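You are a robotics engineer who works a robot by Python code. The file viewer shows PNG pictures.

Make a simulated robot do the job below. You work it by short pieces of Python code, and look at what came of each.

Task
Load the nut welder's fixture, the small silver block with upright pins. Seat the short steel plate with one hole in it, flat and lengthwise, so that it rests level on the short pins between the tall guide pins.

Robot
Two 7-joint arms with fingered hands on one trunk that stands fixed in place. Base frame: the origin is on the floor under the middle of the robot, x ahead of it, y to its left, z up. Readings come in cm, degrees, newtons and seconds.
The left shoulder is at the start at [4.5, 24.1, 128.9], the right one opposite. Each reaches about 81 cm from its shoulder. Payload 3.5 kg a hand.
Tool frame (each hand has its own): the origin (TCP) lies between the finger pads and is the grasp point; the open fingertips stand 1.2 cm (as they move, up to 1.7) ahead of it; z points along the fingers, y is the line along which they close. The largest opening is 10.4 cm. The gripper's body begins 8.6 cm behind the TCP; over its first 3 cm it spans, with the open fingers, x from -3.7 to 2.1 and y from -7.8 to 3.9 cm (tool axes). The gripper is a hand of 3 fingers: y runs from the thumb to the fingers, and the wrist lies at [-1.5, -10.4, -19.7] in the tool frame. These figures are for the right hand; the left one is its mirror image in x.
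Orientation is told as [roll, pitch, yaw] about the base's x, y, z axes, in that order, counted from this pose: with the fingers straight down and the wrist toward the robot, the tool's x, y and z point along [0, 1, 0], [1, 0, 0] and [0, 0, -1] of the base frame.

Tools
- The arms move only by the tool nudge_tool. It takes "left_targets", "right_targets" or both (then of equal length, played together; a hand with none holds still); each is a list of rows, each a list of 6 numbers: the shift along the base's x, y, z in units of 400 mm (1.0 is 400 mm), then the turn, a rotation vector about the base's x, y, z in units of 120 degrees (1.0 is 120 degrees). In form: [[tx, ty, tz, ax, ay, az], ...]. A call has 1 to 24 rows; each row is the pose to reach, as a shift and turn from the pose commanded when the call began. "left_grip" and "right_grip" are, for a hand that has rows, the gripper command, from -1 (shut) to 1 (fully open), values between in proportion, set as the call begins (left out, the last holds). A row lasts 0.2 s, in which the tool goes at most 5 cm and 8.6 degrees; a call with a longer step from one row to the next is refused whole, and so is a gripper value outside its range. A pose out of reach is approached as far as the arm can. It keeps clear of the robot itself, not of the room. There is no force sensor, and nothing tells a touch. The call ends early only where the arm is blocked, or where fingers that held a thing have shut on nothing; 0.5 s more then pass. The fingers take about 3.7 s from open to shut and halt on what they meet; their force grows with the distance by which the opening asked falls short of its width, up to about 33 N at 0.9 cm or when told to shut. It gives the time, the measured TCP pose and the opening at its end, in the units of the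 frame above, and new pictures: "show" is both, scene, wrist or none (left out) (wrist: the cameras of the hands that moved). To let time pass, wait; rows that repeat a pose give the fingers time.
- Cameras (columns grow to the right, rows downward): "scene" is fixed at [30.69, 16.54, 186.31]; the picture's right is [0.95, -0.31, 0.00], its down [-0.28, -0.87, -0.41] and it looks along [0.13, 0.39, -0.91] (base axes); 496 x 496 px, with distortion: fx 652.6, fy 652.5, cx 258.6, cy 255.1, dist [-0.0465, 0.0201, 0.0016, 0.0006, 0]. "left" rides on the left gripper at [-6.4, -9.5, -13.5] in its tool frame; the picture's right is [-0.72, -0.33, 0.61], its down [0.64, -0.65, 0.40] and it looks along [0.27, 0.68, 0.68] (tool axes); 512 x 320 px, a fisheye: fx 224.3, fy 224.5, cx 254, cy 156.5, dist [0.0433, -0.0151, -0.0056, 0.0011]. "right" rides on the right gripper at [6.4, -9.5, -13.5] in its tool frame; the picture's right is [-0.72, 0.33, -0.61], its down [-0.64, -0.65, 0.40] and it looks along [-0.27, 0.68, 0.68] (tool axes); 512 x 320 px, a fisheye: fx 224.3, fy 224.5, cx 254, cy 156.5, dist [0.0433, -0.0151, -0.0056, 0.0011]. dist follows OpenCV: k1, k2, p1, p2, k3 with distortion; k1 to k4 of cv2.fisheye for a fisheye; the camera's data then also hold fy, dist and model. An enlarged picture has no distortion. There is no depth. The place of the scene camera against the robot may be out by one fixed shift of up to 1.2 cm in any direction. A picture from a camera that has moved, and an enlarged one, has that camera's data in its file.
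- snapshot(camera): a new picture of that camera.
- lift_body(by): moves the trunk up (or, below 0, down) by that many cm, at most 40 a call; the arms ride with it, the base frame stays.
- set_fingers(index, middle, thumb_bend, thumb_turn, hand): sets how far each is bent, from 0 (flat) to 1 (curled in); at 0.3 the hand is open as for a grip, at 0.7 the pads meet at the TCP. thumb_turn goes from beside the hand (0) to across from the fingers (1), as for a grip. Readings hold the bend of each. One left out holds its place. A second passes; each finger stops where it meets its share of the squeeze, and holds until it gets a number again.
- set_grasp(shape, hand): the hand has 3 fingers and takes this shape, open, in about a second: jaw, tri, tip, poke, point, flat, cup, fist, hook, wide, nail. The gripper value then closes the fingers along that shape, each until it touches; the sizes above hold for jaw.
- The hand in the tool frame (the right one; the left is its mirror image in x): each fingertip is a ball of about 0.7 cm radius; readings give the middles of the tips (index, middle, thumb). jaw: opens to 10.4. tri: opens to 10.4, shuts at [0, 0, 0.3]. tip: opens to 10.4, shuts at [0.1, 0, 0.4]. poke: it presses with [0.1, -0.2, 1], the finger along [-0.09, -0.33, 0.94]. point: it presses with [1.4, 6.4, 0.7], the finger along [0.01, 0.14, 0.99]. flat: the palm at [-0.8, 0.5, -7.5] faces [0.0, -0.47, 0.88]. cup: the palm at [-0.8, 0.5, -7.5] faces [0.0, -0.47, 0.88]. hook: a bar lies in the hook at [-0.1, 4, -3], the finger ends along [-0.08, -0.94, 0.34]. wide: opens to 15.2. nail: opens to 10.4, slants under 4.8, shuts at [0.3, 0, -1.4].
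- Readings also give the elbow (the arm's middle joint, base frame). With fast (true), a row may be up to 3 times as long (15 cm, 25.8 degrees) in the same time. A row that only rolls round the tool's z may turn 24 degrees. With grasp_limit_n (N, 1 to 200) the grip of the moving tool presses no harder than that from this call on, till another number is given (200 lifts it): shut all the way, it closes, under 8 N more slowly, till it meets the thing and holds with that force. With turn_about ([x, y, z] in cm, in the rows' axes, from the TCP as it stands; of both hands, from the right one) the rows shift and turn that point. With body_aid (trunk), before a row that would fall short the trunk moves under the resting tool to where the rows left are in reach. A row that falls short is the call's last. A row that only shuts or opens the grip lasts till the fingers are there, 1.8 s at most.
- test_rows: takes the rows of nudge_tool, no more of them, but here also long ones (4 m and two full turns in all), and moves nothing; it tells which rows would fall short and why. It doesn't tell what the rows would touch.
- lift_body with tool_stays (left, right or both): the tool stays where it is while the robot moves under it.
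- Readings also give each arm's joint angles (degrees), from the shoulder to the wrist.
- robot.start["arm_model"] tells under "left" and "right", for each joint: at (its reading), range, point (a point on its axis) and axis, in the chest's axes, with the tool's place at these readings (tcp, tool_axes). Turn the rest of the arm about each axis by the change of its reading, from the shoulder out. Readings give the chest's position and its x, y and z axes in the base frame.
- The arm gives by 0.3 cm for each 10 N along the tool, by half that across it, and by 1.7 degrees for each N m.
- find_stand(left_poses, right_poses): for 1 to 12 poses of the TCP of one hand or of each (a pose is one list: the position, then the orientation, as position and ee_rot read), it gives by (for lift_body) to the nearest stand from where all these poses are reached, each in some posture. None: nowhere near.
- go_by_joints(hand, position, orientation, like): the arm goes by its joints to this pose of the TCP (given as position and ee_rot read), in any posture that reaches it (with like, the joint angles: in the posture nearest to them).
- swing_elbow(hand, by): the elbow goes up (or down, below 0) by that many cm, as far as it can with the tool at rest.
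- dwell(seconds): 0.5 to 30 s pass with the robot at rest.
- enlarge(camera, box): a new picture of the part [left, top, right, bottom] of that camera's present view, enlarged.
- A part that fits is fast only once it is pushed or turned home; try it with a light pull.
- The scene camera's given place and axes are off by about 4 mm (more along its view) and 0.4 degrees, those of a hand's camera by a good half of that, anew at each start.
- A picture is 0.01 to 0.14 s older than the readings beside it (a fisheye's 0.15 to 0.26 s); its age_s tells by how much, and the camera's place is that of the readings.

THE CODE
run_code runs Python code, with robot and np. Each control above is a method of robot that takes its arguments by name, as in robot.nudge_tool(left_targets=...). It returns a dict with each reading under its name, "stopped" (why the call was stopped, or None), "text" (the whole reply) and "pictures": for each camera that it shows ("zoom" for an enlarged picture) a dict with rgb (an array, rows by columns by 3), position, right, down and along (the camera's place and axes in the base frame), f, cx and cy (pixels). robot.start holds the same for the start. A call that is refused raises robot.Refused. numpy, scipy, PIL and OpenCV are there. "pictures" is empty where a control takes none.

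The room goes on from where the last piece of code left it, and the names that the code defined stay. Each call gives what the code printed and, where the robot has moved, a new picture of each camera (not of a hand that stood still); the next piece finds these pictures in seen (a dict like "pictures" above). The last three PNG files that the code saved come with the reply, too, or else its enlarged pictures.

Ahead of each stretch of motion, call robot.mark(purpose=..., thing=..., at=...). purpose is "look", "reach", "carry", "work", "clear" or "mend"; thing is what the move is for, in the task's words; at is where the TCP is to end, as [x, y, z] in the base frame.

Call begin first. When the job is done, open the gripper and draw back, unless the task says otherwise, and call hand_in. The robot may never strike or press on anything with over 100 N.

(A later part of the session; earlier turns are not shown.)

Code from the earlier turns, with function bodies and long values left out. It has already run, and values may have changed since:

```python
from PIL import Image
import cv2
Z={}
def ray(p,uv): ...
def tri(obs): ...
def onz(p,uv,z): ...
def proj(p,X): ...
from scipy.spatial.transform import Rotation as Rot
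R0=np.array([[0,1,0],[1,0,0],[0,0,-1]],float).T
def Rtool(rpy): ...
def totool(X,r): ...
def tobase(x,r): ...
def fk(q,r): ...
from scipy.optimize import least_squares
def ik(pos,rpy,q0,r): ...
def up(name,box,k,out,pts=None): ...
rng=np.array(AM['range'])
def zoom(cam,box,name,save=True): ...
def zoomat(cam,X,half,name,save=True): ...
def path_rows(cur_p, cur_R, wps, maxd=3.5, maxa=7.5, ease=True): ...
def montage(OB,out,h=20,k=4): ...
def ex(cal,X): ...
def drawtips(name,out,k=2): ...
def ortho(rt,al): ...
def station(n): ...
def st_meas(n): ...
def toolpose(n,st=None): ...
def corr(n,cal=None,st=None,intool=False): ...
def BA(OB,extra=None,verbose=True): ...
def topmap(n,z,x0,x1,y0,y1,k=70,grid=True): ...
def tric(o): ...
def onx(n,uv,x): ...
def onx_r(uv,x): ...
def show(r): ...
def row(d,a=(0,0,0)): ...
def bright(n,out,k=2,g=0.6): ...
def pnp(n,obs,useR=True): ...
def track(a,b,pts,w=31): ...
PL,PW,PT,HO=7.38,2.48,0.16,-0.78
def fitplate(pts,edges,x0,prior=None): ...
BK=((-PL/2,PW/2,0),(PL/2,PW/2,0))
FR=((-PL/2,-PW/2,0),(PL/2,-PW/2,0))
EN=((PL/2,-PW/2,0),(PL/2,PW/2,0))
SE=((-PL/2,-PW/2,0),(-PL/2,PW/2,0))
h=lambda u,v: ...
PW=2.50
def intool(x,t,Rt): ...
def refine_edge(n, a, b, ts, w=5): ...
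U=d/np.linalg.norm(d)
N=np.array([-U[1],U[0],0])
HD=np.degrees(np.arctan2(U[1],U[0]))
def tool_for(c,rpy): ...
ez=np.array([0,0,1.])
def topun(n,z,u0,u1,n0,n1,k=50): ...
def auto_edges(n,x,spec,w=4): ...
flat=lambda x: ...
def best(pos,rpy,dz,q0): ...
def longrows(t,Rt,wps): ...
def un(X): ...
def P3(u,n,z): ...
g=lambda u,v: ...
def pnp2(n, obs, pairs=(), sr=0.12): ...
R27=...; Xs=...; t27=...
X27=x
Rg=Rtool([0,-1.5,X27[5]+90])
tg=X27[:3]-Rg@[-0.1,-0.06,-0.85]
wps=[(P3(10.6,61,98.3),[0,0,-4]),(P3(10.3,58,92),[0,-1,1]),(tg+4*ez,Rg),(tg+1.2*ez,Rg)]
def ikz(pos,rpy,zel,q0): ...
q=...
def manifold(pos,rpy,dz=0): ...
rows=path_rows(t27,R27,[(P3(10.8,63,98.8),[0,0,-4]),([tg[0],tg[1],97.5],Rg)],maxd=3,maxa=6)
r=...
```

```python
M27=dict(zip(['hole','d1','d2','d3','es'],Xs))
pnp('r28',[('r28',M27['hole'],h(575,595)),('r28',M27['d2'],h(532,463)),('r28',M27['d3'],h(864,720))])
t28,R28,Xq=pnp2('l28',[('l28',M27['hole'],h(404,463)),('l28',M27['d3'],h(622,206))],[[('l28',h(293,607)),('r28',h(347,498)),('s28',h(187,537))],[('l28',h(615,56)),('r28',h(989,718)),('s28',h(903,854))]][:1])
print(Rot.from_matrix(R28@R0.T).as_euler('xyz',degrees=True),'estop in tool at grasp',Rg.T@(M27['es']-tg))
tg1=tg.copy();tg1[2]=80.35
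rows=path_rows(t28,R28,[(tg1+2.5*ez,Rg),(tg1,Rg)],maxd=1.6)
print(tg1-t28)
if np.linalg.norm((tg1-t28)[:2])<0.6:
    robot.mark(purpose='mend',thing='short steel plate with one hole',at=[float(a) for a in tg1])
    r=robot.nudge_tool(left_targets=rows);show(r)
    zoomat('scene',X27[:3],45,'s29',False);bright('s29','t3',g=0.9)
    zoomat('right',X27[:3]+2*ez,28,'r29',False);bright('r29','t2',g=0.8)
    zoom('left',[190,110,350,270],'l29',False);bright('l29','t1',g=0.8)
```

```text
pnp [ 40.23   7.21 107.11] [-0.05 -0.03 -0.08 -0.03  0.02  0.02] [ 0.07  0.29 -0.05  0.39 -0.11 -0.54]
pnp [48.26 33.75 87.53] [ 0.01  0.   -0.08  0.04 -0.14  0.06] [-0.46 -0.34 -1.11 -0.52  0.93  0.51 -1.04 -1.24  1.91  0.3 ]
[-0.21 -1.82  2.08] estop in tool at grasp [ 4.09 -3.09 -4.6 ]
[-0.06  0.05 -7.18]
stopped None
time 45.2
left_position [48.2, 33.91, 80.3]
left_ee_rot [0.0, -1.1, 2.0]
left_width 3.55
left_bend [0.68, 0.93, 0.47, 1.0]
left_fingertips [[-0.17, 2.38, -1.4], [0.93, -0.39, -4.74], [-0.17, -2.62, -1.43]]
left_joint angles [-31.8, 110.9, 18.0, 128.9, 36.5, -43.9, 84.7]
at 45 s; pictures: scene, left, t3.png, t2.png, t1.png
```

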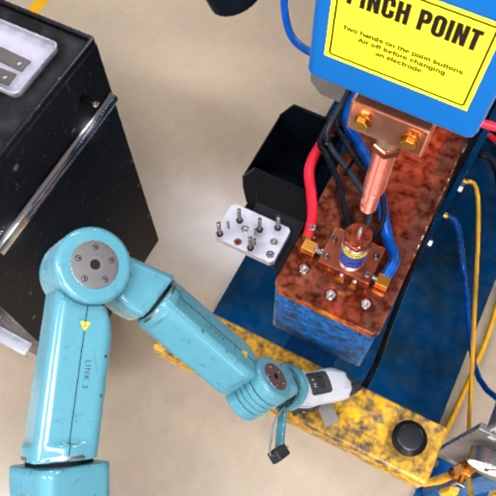

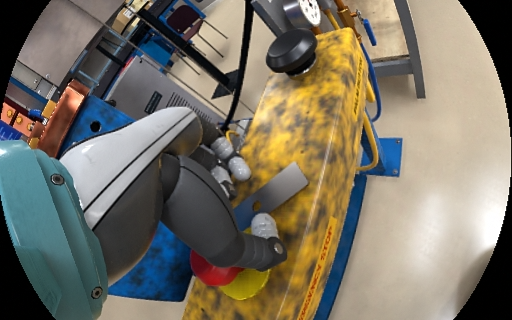

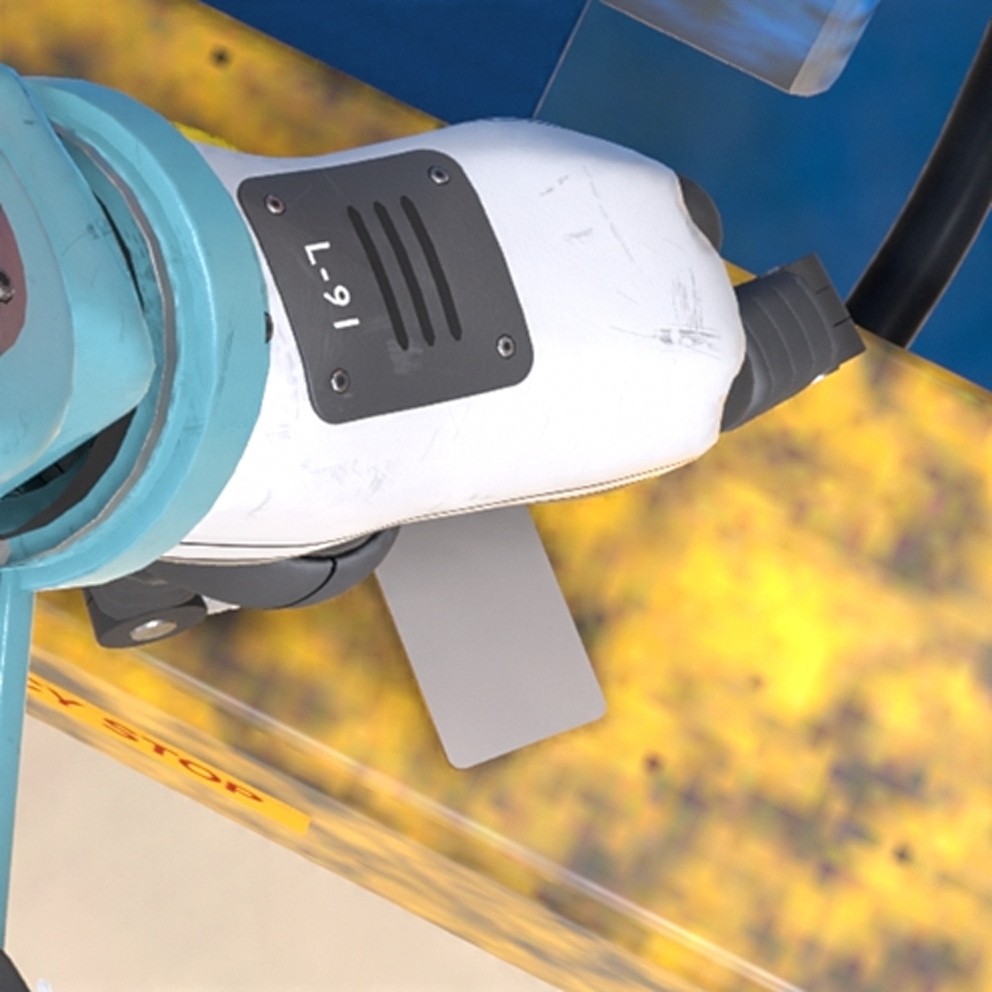

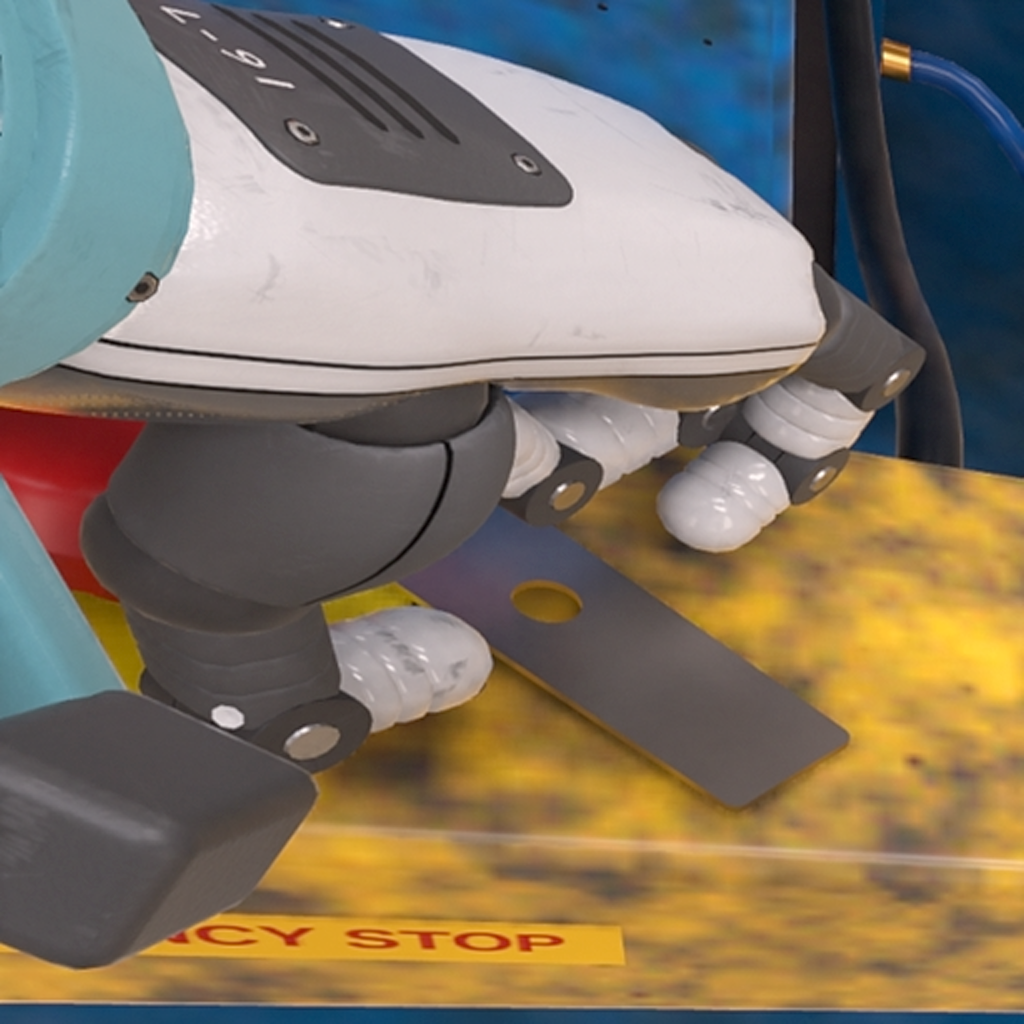

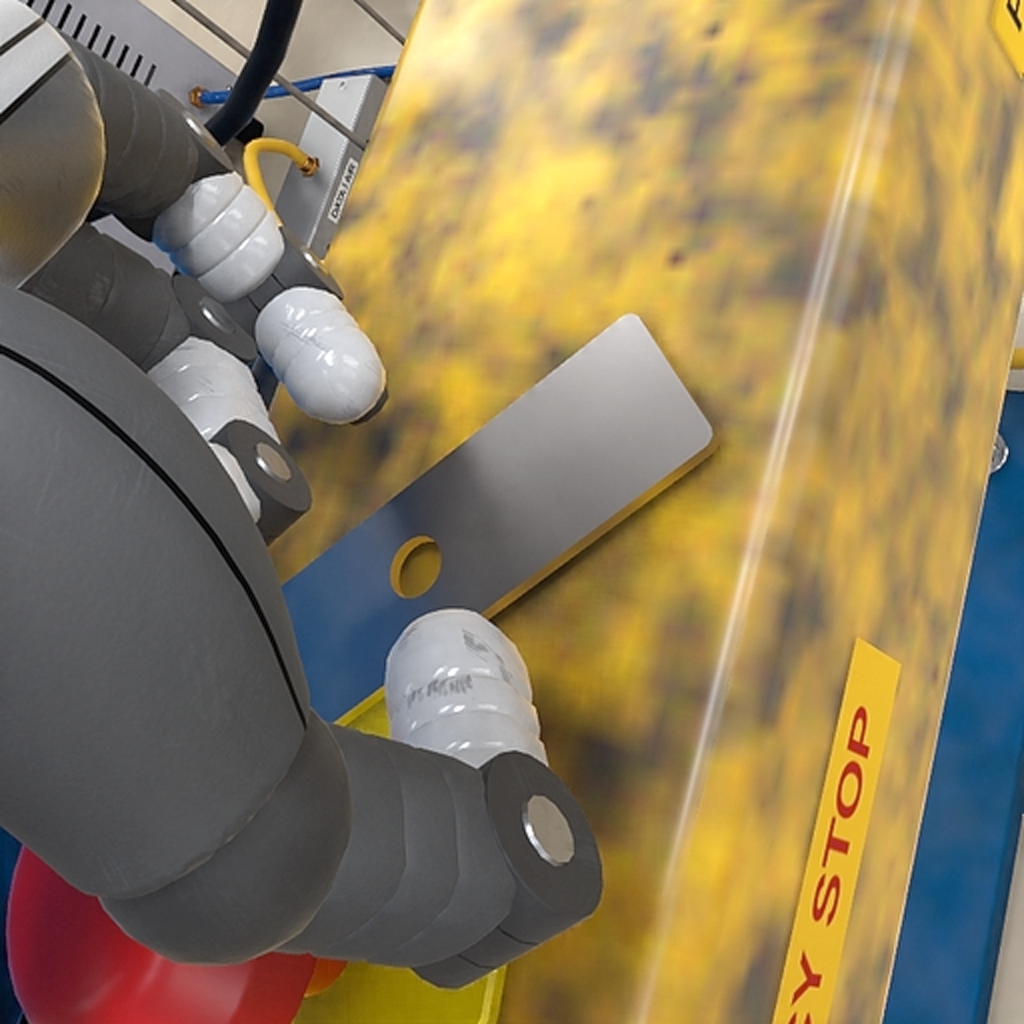

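```python
pnp('r29',[('r29',M27['hole'],h(546,601)),('r29',M27['d3'],h(914,761))])
t29,R29,Xq=pnp2('l29',[('l29',M27['hole'],h(416,567)),('l29',M27['d3'],h(677,258))],[[('l29',h(548,830)),('r29',h(312,742)),('s29',h(153,631))],[('l29',h(273,463)),('r29',h(567,496))],[('l29',h(316,264)),('r29',h(824,478))],[('l29',h(197,131)),('r29',h(897,382))]])
print(Rot.from_matrix(R29@R0.T).as_euler('xyz',degrees=True));print([R29.T@(X-t29) for X in Xq])
x=X27.copy()
for w in (4,2.5):
    ED=auto_edges('l29',x,[(FR,[.5,.7,.9]),(BK,[.25,.5,.7,.9]),(EN,[.2,.5,.8])],w*0.7)+auto_edges('s27',x,[(FR,[.3,.7,.9]),(BK,[.1,.5,.9]),(SE,[.5,.8]),(EN,[.2,.8])],w)+auto_edges('r29',x,[(BK,[.3,.5,.9]),(FR,[.5,.7,.9]),(EN,[.2,.8])],w*.7)
    x=fitplate([(corr(n),(HO,0,0),uv,0.7) for n,uv in [('l29',h(416,567)),('r29',h(546,601)),('s27',h(595,515))]],ED,x)
X29=x;Rp=Rot.from_euler('xyz',x[3:],degrees=True).as_matrix();print('centre in tool',intool(x,t29,R29)[0])
for t in r['left_fingertips']:print(t29+R29@np.array(t))
print('bar',tric([('l29',h(677,258)),('r29',h(914,761)),('s27',h(852,852)),('l28',h(622,206))]))
# plate length and hole offset from the scene picture alone
ps=corr('s27');E1=auto_edges('s27',x,[(SE,[.3,.5,.7,.8])],3);E2=auto_edges('s27',x,[(EN,[.2,.4,.6,.8])],3)
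def onplate(p,uv,x):
    Rp=Rot.from_euler('xyz',x[3:],degrees=True).as_matrix();o,d=ray(p,uv);o=Rp.T@(o-x[:3]);d=Rp.T@d;return o-d*o[2]/d[2]
print([round(onplate(ps,e[2],x)[0],2) for e in E1+E2],onplate(ps,h(595,515),x))
```

```text
pnp [ 40.39   7.32 107.04] [ 0.02  0.16  0.05  0.03 -0.01  0.02] [-0.12  0.57 -0.   -0.85]
pnp [48.16 33.95 80.58] [-0.02  0.13  0.24 -0.05  0.01  0.02] [ 1.2   0.77 -0.06 -1.05 -0.4  -0.15  0.73  0.49 -1.12 -0.31 -0.56  0.37
  0.45  0.53 -0.58  0.24  0.3   0.58  0.31 -0.15 -0.18 -0.3 ]
[-0.03 -1.08  2.07]
[array([-0.9 , -4.96, -2.34]), array([ 0.24,  0.33, -3.09]), array([-0.66,  4.2 , -1.63]), array([-0.93,  5.4 , -3.96])]
plate [ 48.11  33.7   80.53   1.16   2.6  -87.8 ] sd [0.01 0.01 0.02 0.75 0.55 0.27] rms 0.6513660190714426
plate [ 48.11  33.7   80.53   1.38   2.6  -87.82] sd [0.01 0.01 0.02 0.75 0.55 0.27] rms 0.5581662238164306
centre in tool [-0.24 -0.06  0.05]
[50.52 33.86 82.03]
[47.65 34.86 85.31]
[45.52 33.68 81.96]
bar (array([49.88, 29.2 , 80.17]), [0.02, 0.01, 0.01, 0.02])
[np.float64(-3.7), np.float64(-3.69), np.float64(-3.69), np.float64(-3.68), np.float64(3.69), np.float64(3.7), np.float64(3.7), np.float64(3.71)] [-0.79  0.    0.  ]
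at 45 s; pictures: none, as the robot has not moved
```

```python
o,dv=ray(corr('l9_plate',intool=True),h(414,634));pv=o+dv*(-0.78-o[2])/dv[2];print('earlier pivot in tool',pv)
dx=-0.24-(pv[0]-0.04)
d=R29@np.array([dx,0,0])-0.95*ez
robot.mark(purpose='mend',thing='short steel plate with one hole',at=[float(a) for a in t29+d])
r=robot.nudge_tool(left_targets=[row(d*[1,1,0.6]),row(d),row(d)]);show(r)
zoomat('right',X27[:3]+2*ez,28,'r30',False);bright('r30','t2',g=0.8)
zoom('left',[190,110,350,270],'l30',False);bright('l30','t1',g=0.8)
def follow(a,b,X,uv,Xguess_a,Xguess_b,w=31):
    g=lambda n:cv2.cvtColor(Z[n]['rgb'],cv2.COLOR_RGB2GRAY)
    p=np.array([uv],'f').reshape(-1,1,2);q0=(p+(Xguess_b-Xguess_a)).astype('f')
    return cv2.calcOpticalFlowPyrLK(g(a),g(b),p,q0,winSize=(w,w),maxLevel=1,flags=cv2.OPTFLOW_USE_INITIAL_FLOW)[0].ravel()
for uv,X in [(h(312,742),Xq[0]),(h(567,496),Xq[1]),(h(824,478),Xq[2])]:
    a=proj(corr('r29'),X);b=proj(corr('r29'),X+d)
    print('moved',follow('r29','r30',X,uv,a,b)-uv,'asked',b-a)
print('static',track('r29','r30',[h(914,761),h(735,800)]))
```

```text
earlier pivot in tool [-0.03 -0.08 -0.78]
stopped None
time 46.2
left_position [48.32, 33.74, 79.31]
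left_ee_rot [0.0, -1.1, 2.0]
left_width 3.53
left_bend [0.68, 0.93, 0.47, 1.0]
left_fingertips [[-0.17, 2.38, -1.4], [0.93, -0.39, -4.74], [-0.17, -2.62, -1.43]]
left_joint angles [-35.1, 111.7, 19.6, 128.3, 34.1, -43.7, 87.1]
moved [18.79 23.93] asked [10.61 19.28]
moved [14.59 26.5 ] asked [ 7.   20.34]
moved [ 8.05 24.9 ] asked [ 3.78 18.34]
static [[ 1.55  0.57]
 [ 0.37 -0.54]]
at 46 s; pictures: scene, left, t2.png, t1.png
```

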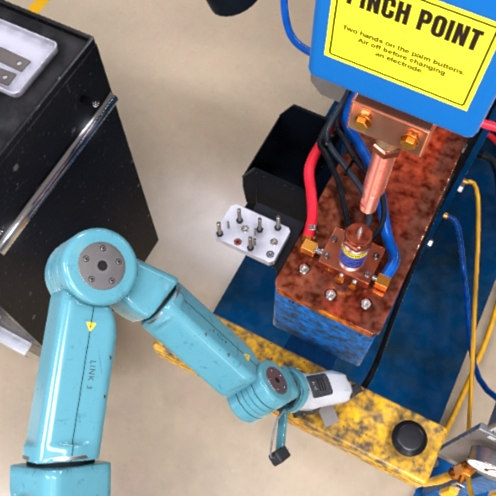

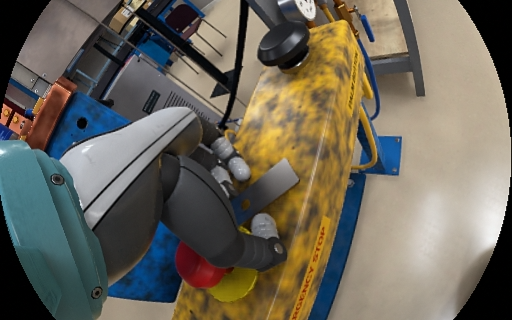

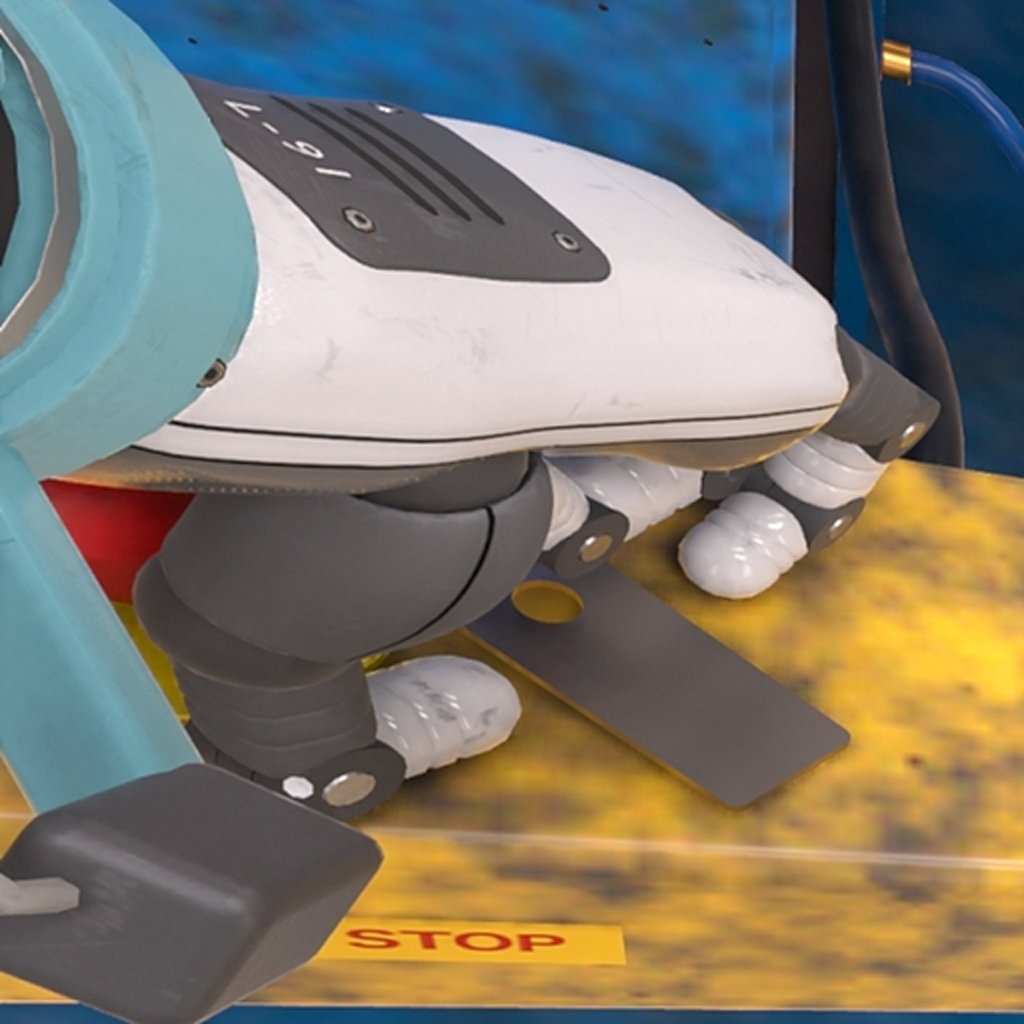

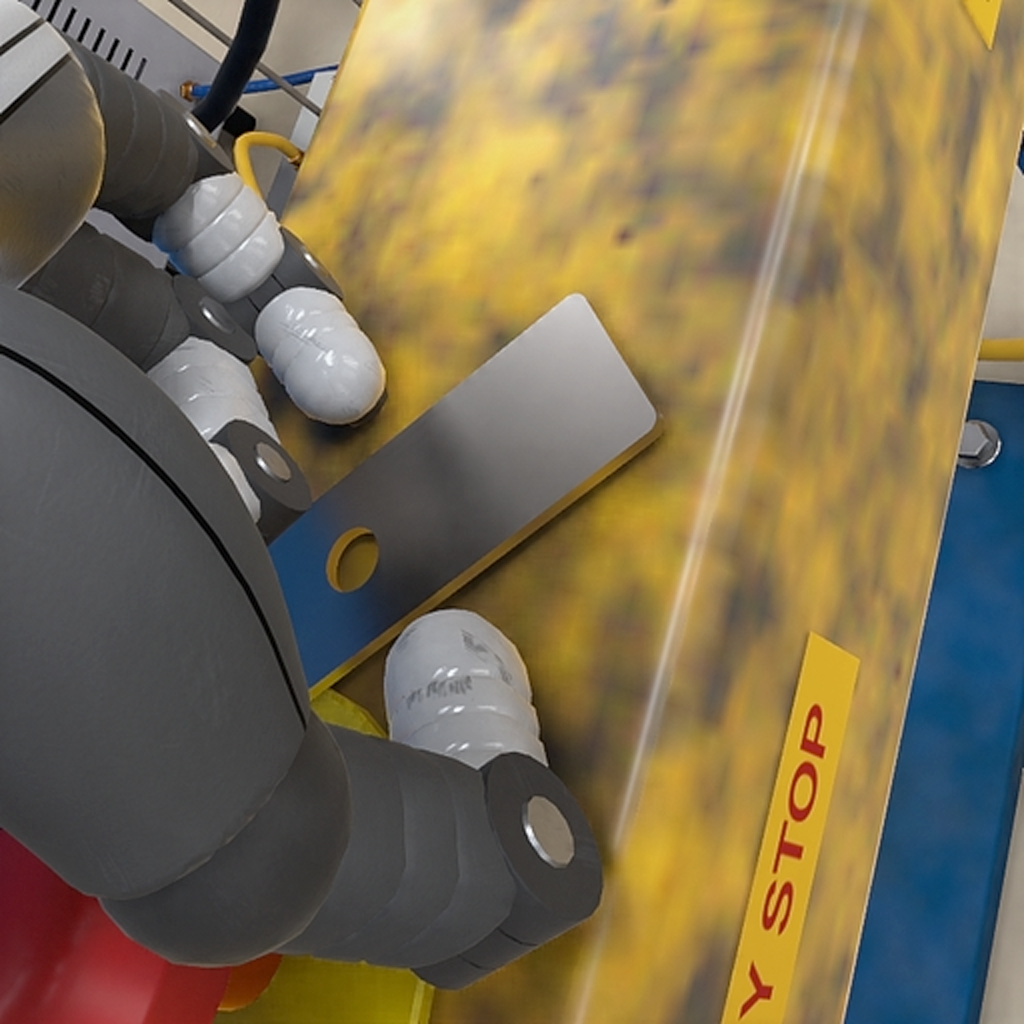

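```python
pnp('r30',[('r30',M27['hole'],h(547,601)),('r30',M27['d3'],h(915,761))])
t30,R30,Xq=pnp2('l30',[('l30',M27['hole'],h(353,560)),('l30',M27['d3'],h(623,236))],[[('l30',h(548,830)),('r30',h(350,790))],[('l30',h(273,463)),('r30',h(596,549))],[('l30',h(316,264)),('r30',h(840,528))],[('l30',h(197,131)),('r30',h(912,435))]])
print('centre in tool',intool(X29,t30,R30)[0],Rot.from_matrix(R30@R0.T).as_euler('xyz',degrees=True))
for t in r['left_fingertips']:print(t30+R30@np.array(t))
zoom('left',[220,150,270,200],'l30_tip',False);bright('l30_tip','t1',g=0.7)
```

```text
pnp [ 40.38   7.33 107.04] [ 0.02  0.16  0.05  0.04 -0.01  0.02] [-0.07  0.58 -0.06 -0.87]
pnp [48.25 33.67 79.44] [-0.02  0.    0.01  0.01  0.02 -0.02] [-0.29  1.03 -0.74 -0.45 -0.07  0.05  0.08  0.08  0.17 -0.13 -0.16 -0.16
  0.16 -0.07 -0.09 -0.16  0.88 -0.47 -0.59 -0.89]
centre in tool [ 0.04 -0.12 -1.1 ] [ 0.01 -1.05  2.02]
[50.61 33.59 80.88]
[47.74 34.58 84.17]
[45.61 33.41 80.82]
at 46 s; pictures: t1.png
```

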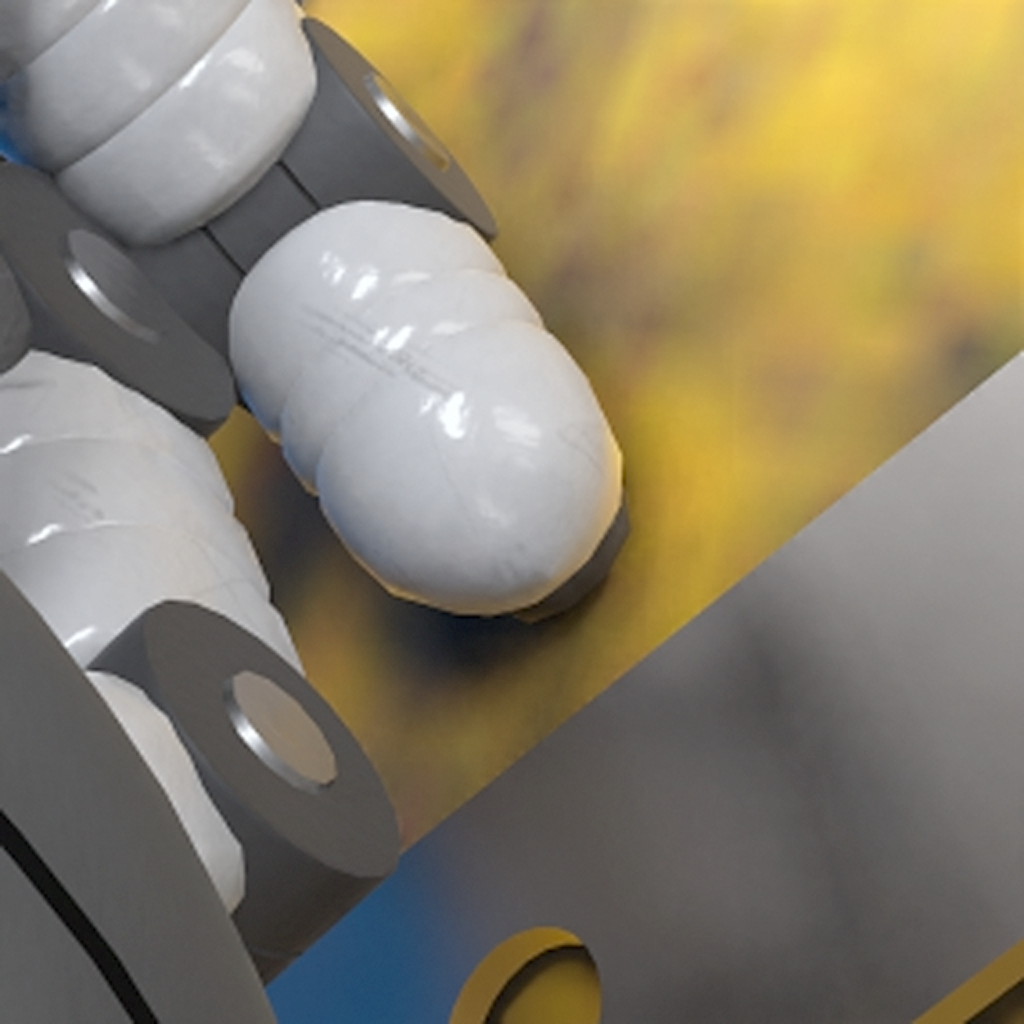

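```python
d=R30@np.array([0.15,-0.04,0])+0.06*ez
robot.mark(purpose='mend',thing='short steel plate with one hole',at=[float(a) for a in t30+d])
r=robot.nudge_tool(left_targets=[row(d)]*8,left_grip=-1,grasp_limit_n=5);show(r)
zoomat('right',X27[:3]+2*ez,28,'r31',False);bright('r31','t2',g=0.8)
zoom('left',[190,110,350,270],'l31',False);bright('l31','t1',g=0.8)
zoom('left',[225,155,285,215],'l31_tip',False);bright('l31_tip','t3',g=0.7)
```

```text
stopped None
time 48.0
left_position [48.1, 33.84, 79.49]
left_ee_rot [0.0, -1.1, 2.0]
left_width 1.98
left_bend [0.72, 0.97, 0.5, 1.0]
left_fingertips [[-0.24, 1.72, -1.28], [0.87, -0.33, -5.36], [-0.3, -1.81, -1.45]]
left_joint angles [-34.6, 111.4, 19.2, 128.4, 34.3, -43.7, 86.7]
at 48 s; pictures: scene, left, t2.png, t1.png, t3.png
```

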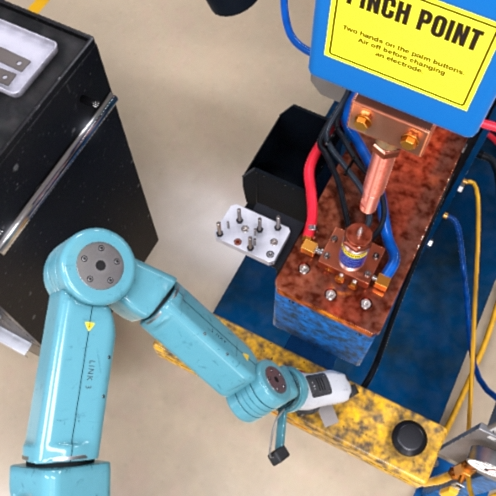

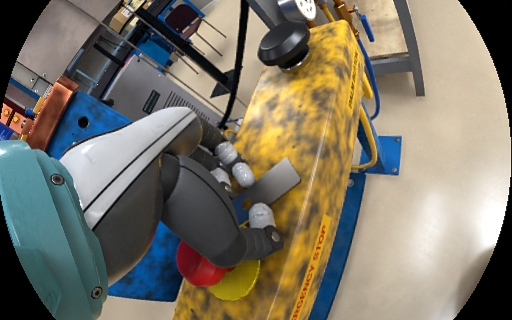

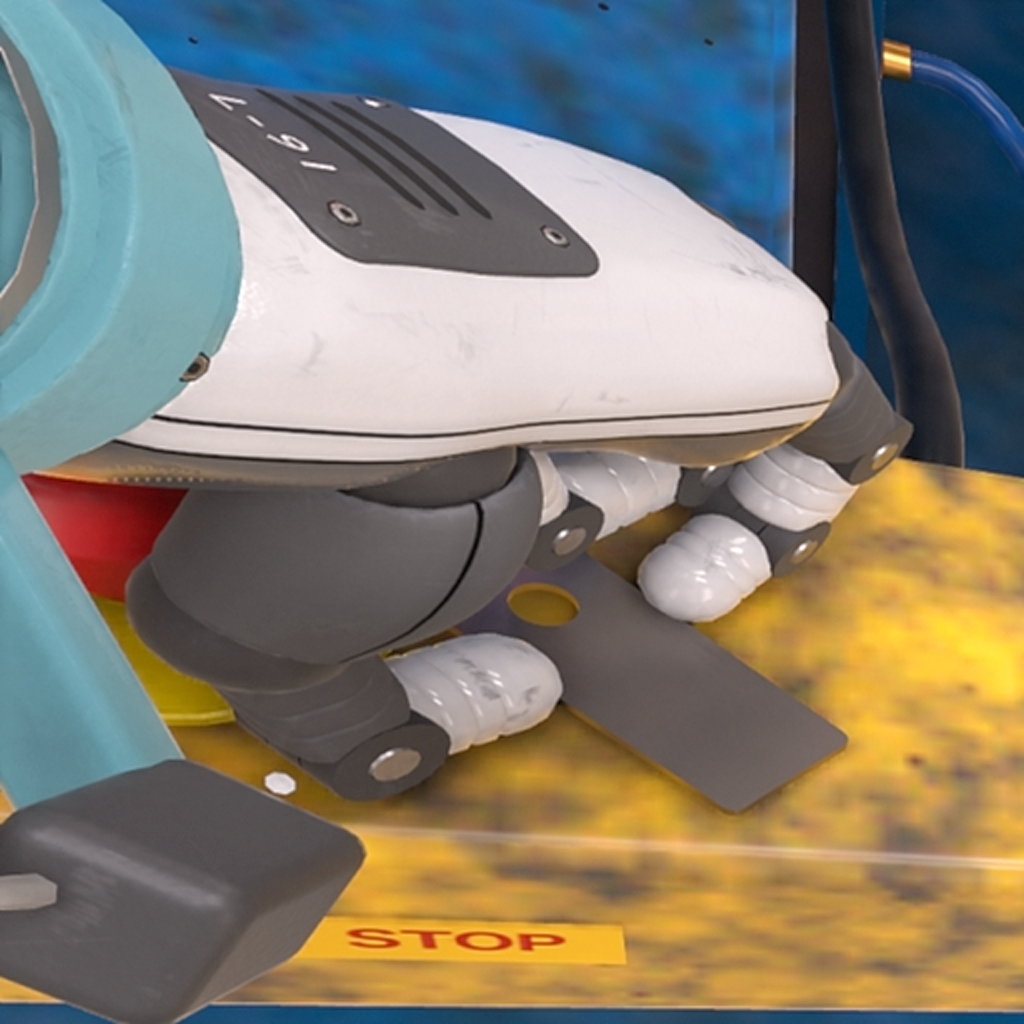

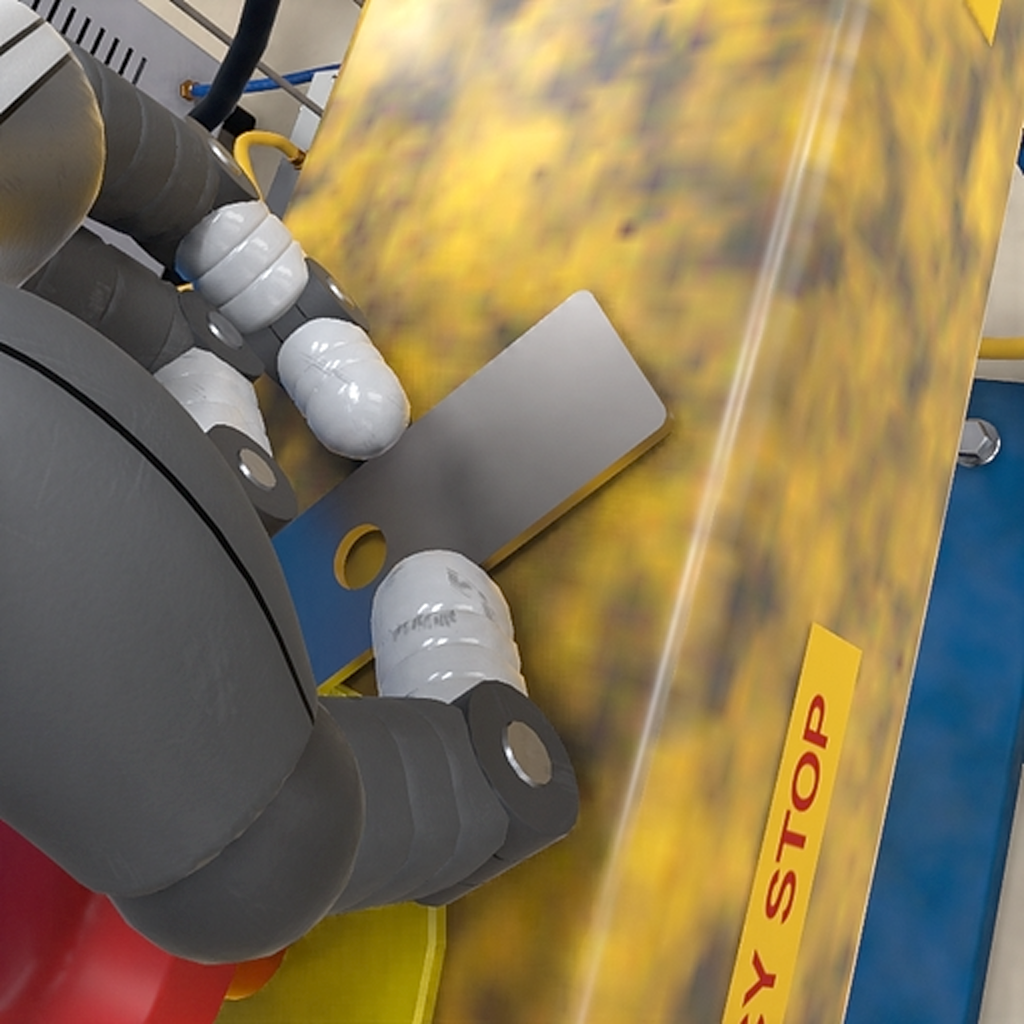

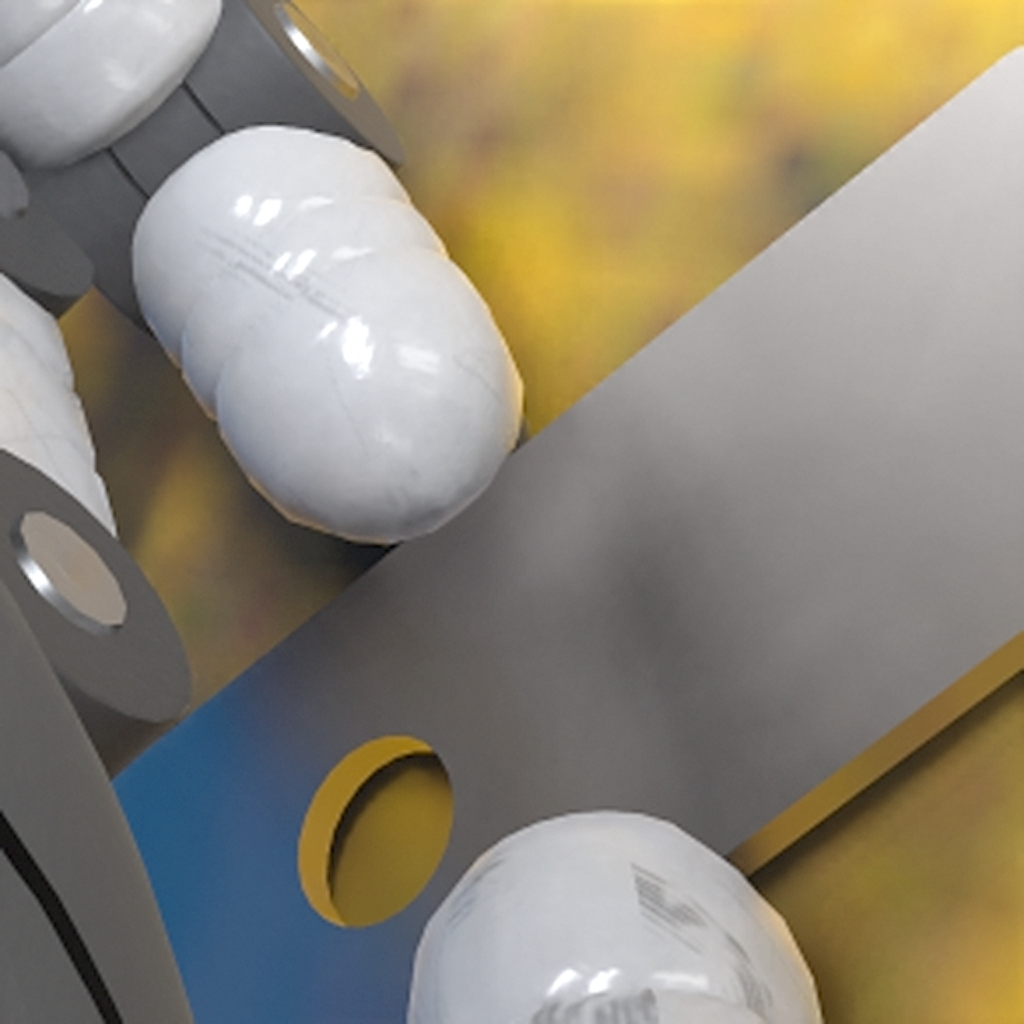

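```python
t31=t30+d;R31=R30
wps=[(t31+0.55*ez,R31),(t31+1.0*ez+1.6*U+0.1*N,[0,-1,10]),(P3(13,58.3,t31[2]+1.3),[0,-1,HD+90])]
rows=path_rows(t31,R31,wps,maxd=0.7,maxa=5)
q=robot.test_rows(left_targets=rows);print(len(rows),q['text']);print(np.array(rows)[:4,:3]*40)
if 'every row is in reach' in q['text']:
    robot.mark(purpose='carry',thing='short steel plate with one hole',at=[float(a) for a in wps[-1][0]])
    r=robot.nudge_tool(left_targets=rows+rows[-1:]);show(r)
    zoomat('right',wps[-1][0]+2*ez,28,'r32',False);bright('r32','t2',g=0.8)
    zoom('left',[190,110,350,270],'l32',False);bright('l32','t1',g=0.8)
    zoom('left',[225,155,285,215],'l32_tip',False);Image.fromarray(np.hstack([Z['l31_tip']['rgb'],Z['l32_tip']['rgb']])).save('t3.png')
    zoomat('scene',wps[-1][0]+ez,45,'s32',False)
```

```text
12 every row is in reach
left fingertips at the last pose, as now bent (base frame): [[51.9, 32.9, 81.9], [49.5, 32.2, 86.0], [49.4, 30.4, 82.0]]
[[ 0.    0.    0.42]
 [ 0.09 -0.08  0.68]
 [ 0.58 -0.52  0.86]
 [ 1.14 -1.02  0.99]]
stopped None
time 50.7
left_position [50.44, 31.75, 80.64]
left_ee_rot [0.1, -1.3, 45.0]
left_width 1.92
left_bend [0.72, 0.99, 0.5, 1.0]
left_fingertips [[-0.26, 1.7, -1.38], [0.93, -0.27, -5.55], [-0.3, -1.81, -1.45]]
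left_joint angles [-49.2, 132.2, 37.9, 124.1, 52.1, -75.3, 129.6]
at 51 s; pictures: scene, left, t2.png, t1.png, t3.png
```

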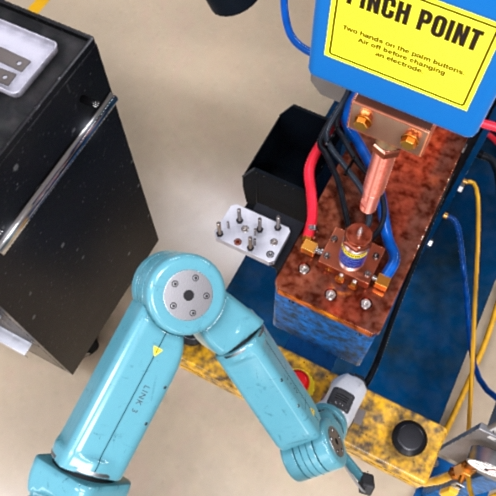

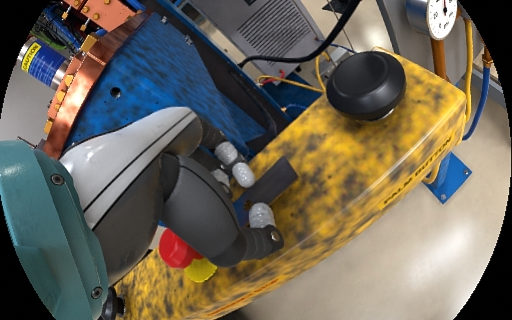

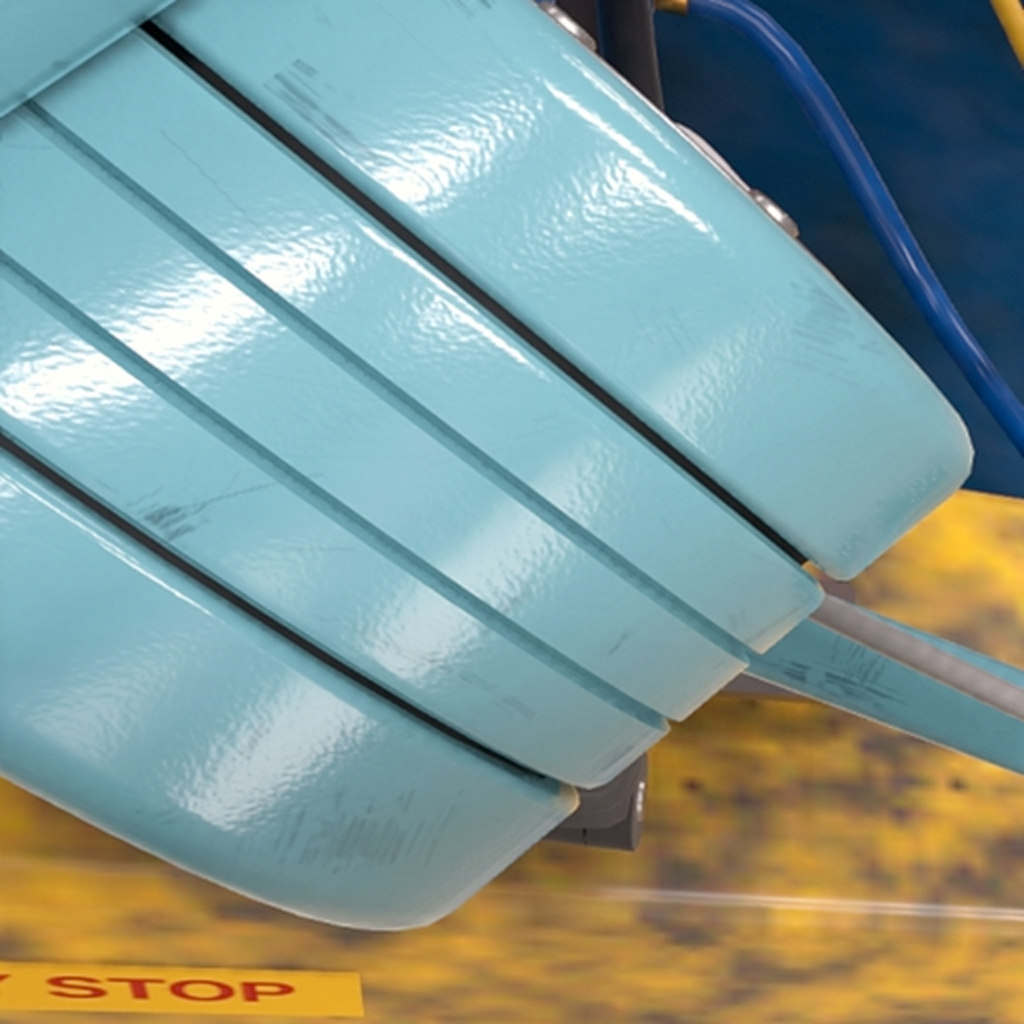

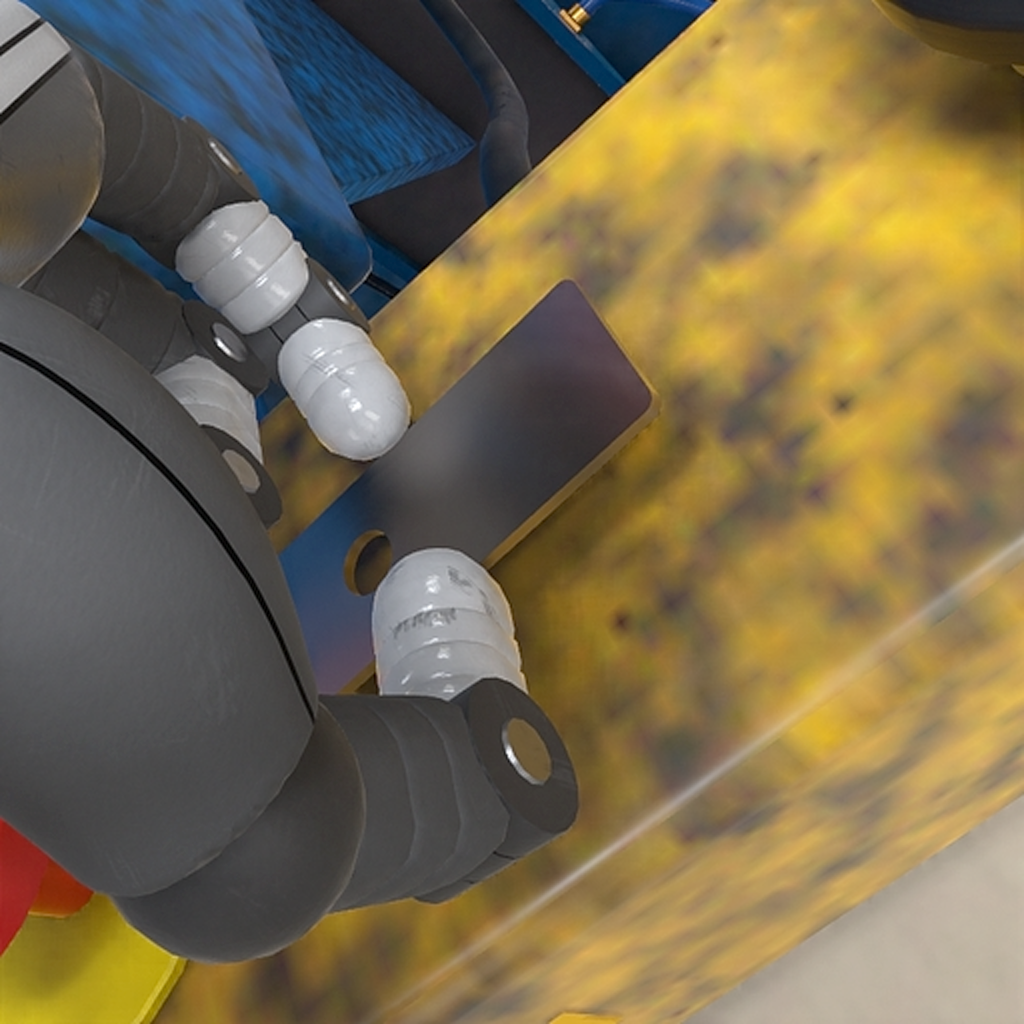

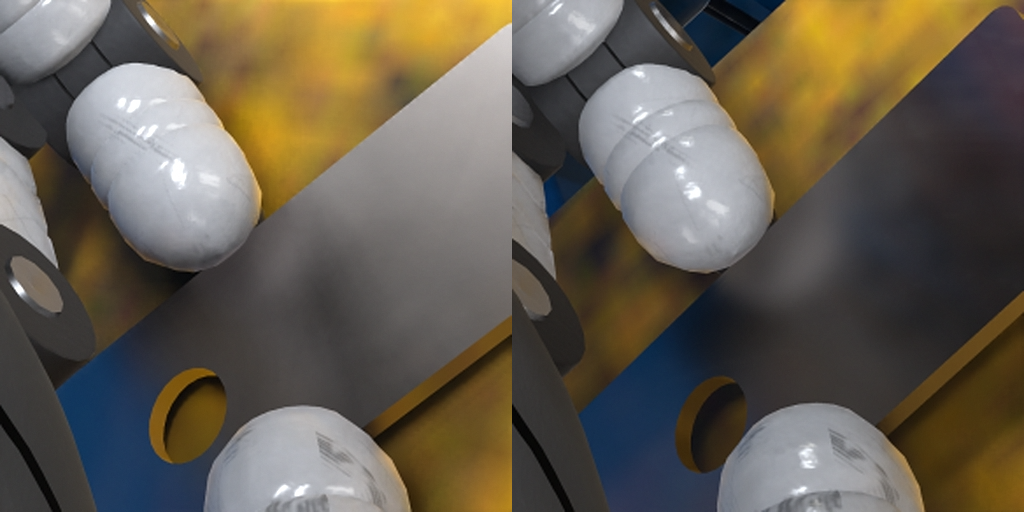

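```python
Q0=Rtool([0,0,90])   # plate-like axes fixed to the tool: x=-tool x, y=tool y, z=-tool z
def camq(n):
    p=corr(n,intool=True);q=dict(p)
    for k in ['position','right','down','along']:q[k]=Q0@p[k]
    return q
def edges_q(n,x,spec,w):
    p=camq(n);Rp=Rot.from_euler('xyz',x[3:],degrees=True).as_matrix();out=[]
    for e,ts in spec:
        for t in ts:
            A=np.array(e[0]);B=np.array(e[1]);a=proj(p,x[:3]+Rp@(A+(B-A)*t));b=proj(p,x[:3]+Rp@(A+(B-A)*(t+0.01)))
            out.append((p,e,refine_edge(n,a,b,[0],w)[0],1))
    return out
SPEC=[(FR,[.6,.7,.8,.92]),(BK,[.2,.3,.65,.8,.92]),(EN,[.2,.5,.8])]
def inhand(n,hole,c1,c2):
    p=camq(n)
    x=fitplate([(p,(HO,0,0),hole,1),(p,(PL/2,PW/2,0),c1,1),(p,(PL/2,-PW/2,0),c2,1)],[],[0,0,0.9,0,0,0],lambda x:[x[3]/2,x[4]/10,x[5]/10])
    for w in (3,2): x=fitplate([(p,(HO,0,0),hole,0.7)],edges_q(n,x,SPEC,w),x)
    return x
Y31=inhand('l31',h(360.5,557),h(585,285),h(672,418))
Y32=inhand('l32',h(369,563),h(569,275),h(656,400))
Rp=Rot.from_euler('xyz',Y32[3:],degrees=True).as_matrix()
up('l32',[100,100,400,400],3,'t1',[e[2] for e in edges_q('l32',Y32,SPEC,2)]+[proj(camq('l32'),Y32[:3]+Rp@c) for c in BK+FR+((HO,0,0),)])
bright('s32','t2',g=0.9)
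```

```text
plate [ 0.1  -0.11  1.06 -2.04  2.62  0.8 ] sd [0.04 0.08 0.1  1.17 1.1  0.68] rms 0.4277504108046268
plate [ 0.14 -0.19  1.16 -3.01  1.14  0.17] sd [0.04 0.08 0.11 0.95 1.45 1.08] rms 0.46632288531564114
plate [ 0.13 -0.17  1.13 -2.69  1.62  0.34] sd [0.04 0.07 0.1  0.95 1.47 1.09] rms 0.2962258944207578
plate [ 0.07 -0.1   0.93 -3.39 -2.69  3.01] sd [0.04 0.08 0.1  1.1  1.   0.65] rms 0.6900041641826878
plate [ 0.1  -0.14  1.   -2.67 -2.87  2.89] sd [0.05 0.08 0.11 0.9  1.41 1.11] rms 0.25674628703082
plate [ 0.1  -0.14  1.01 -2.79 -3.14  2.72] sd [0.05 0.08 0.11 0.88 1.38 1.08] rms 0.2511018483952025
at 51 s; pictures: t1.png, t2.png
```

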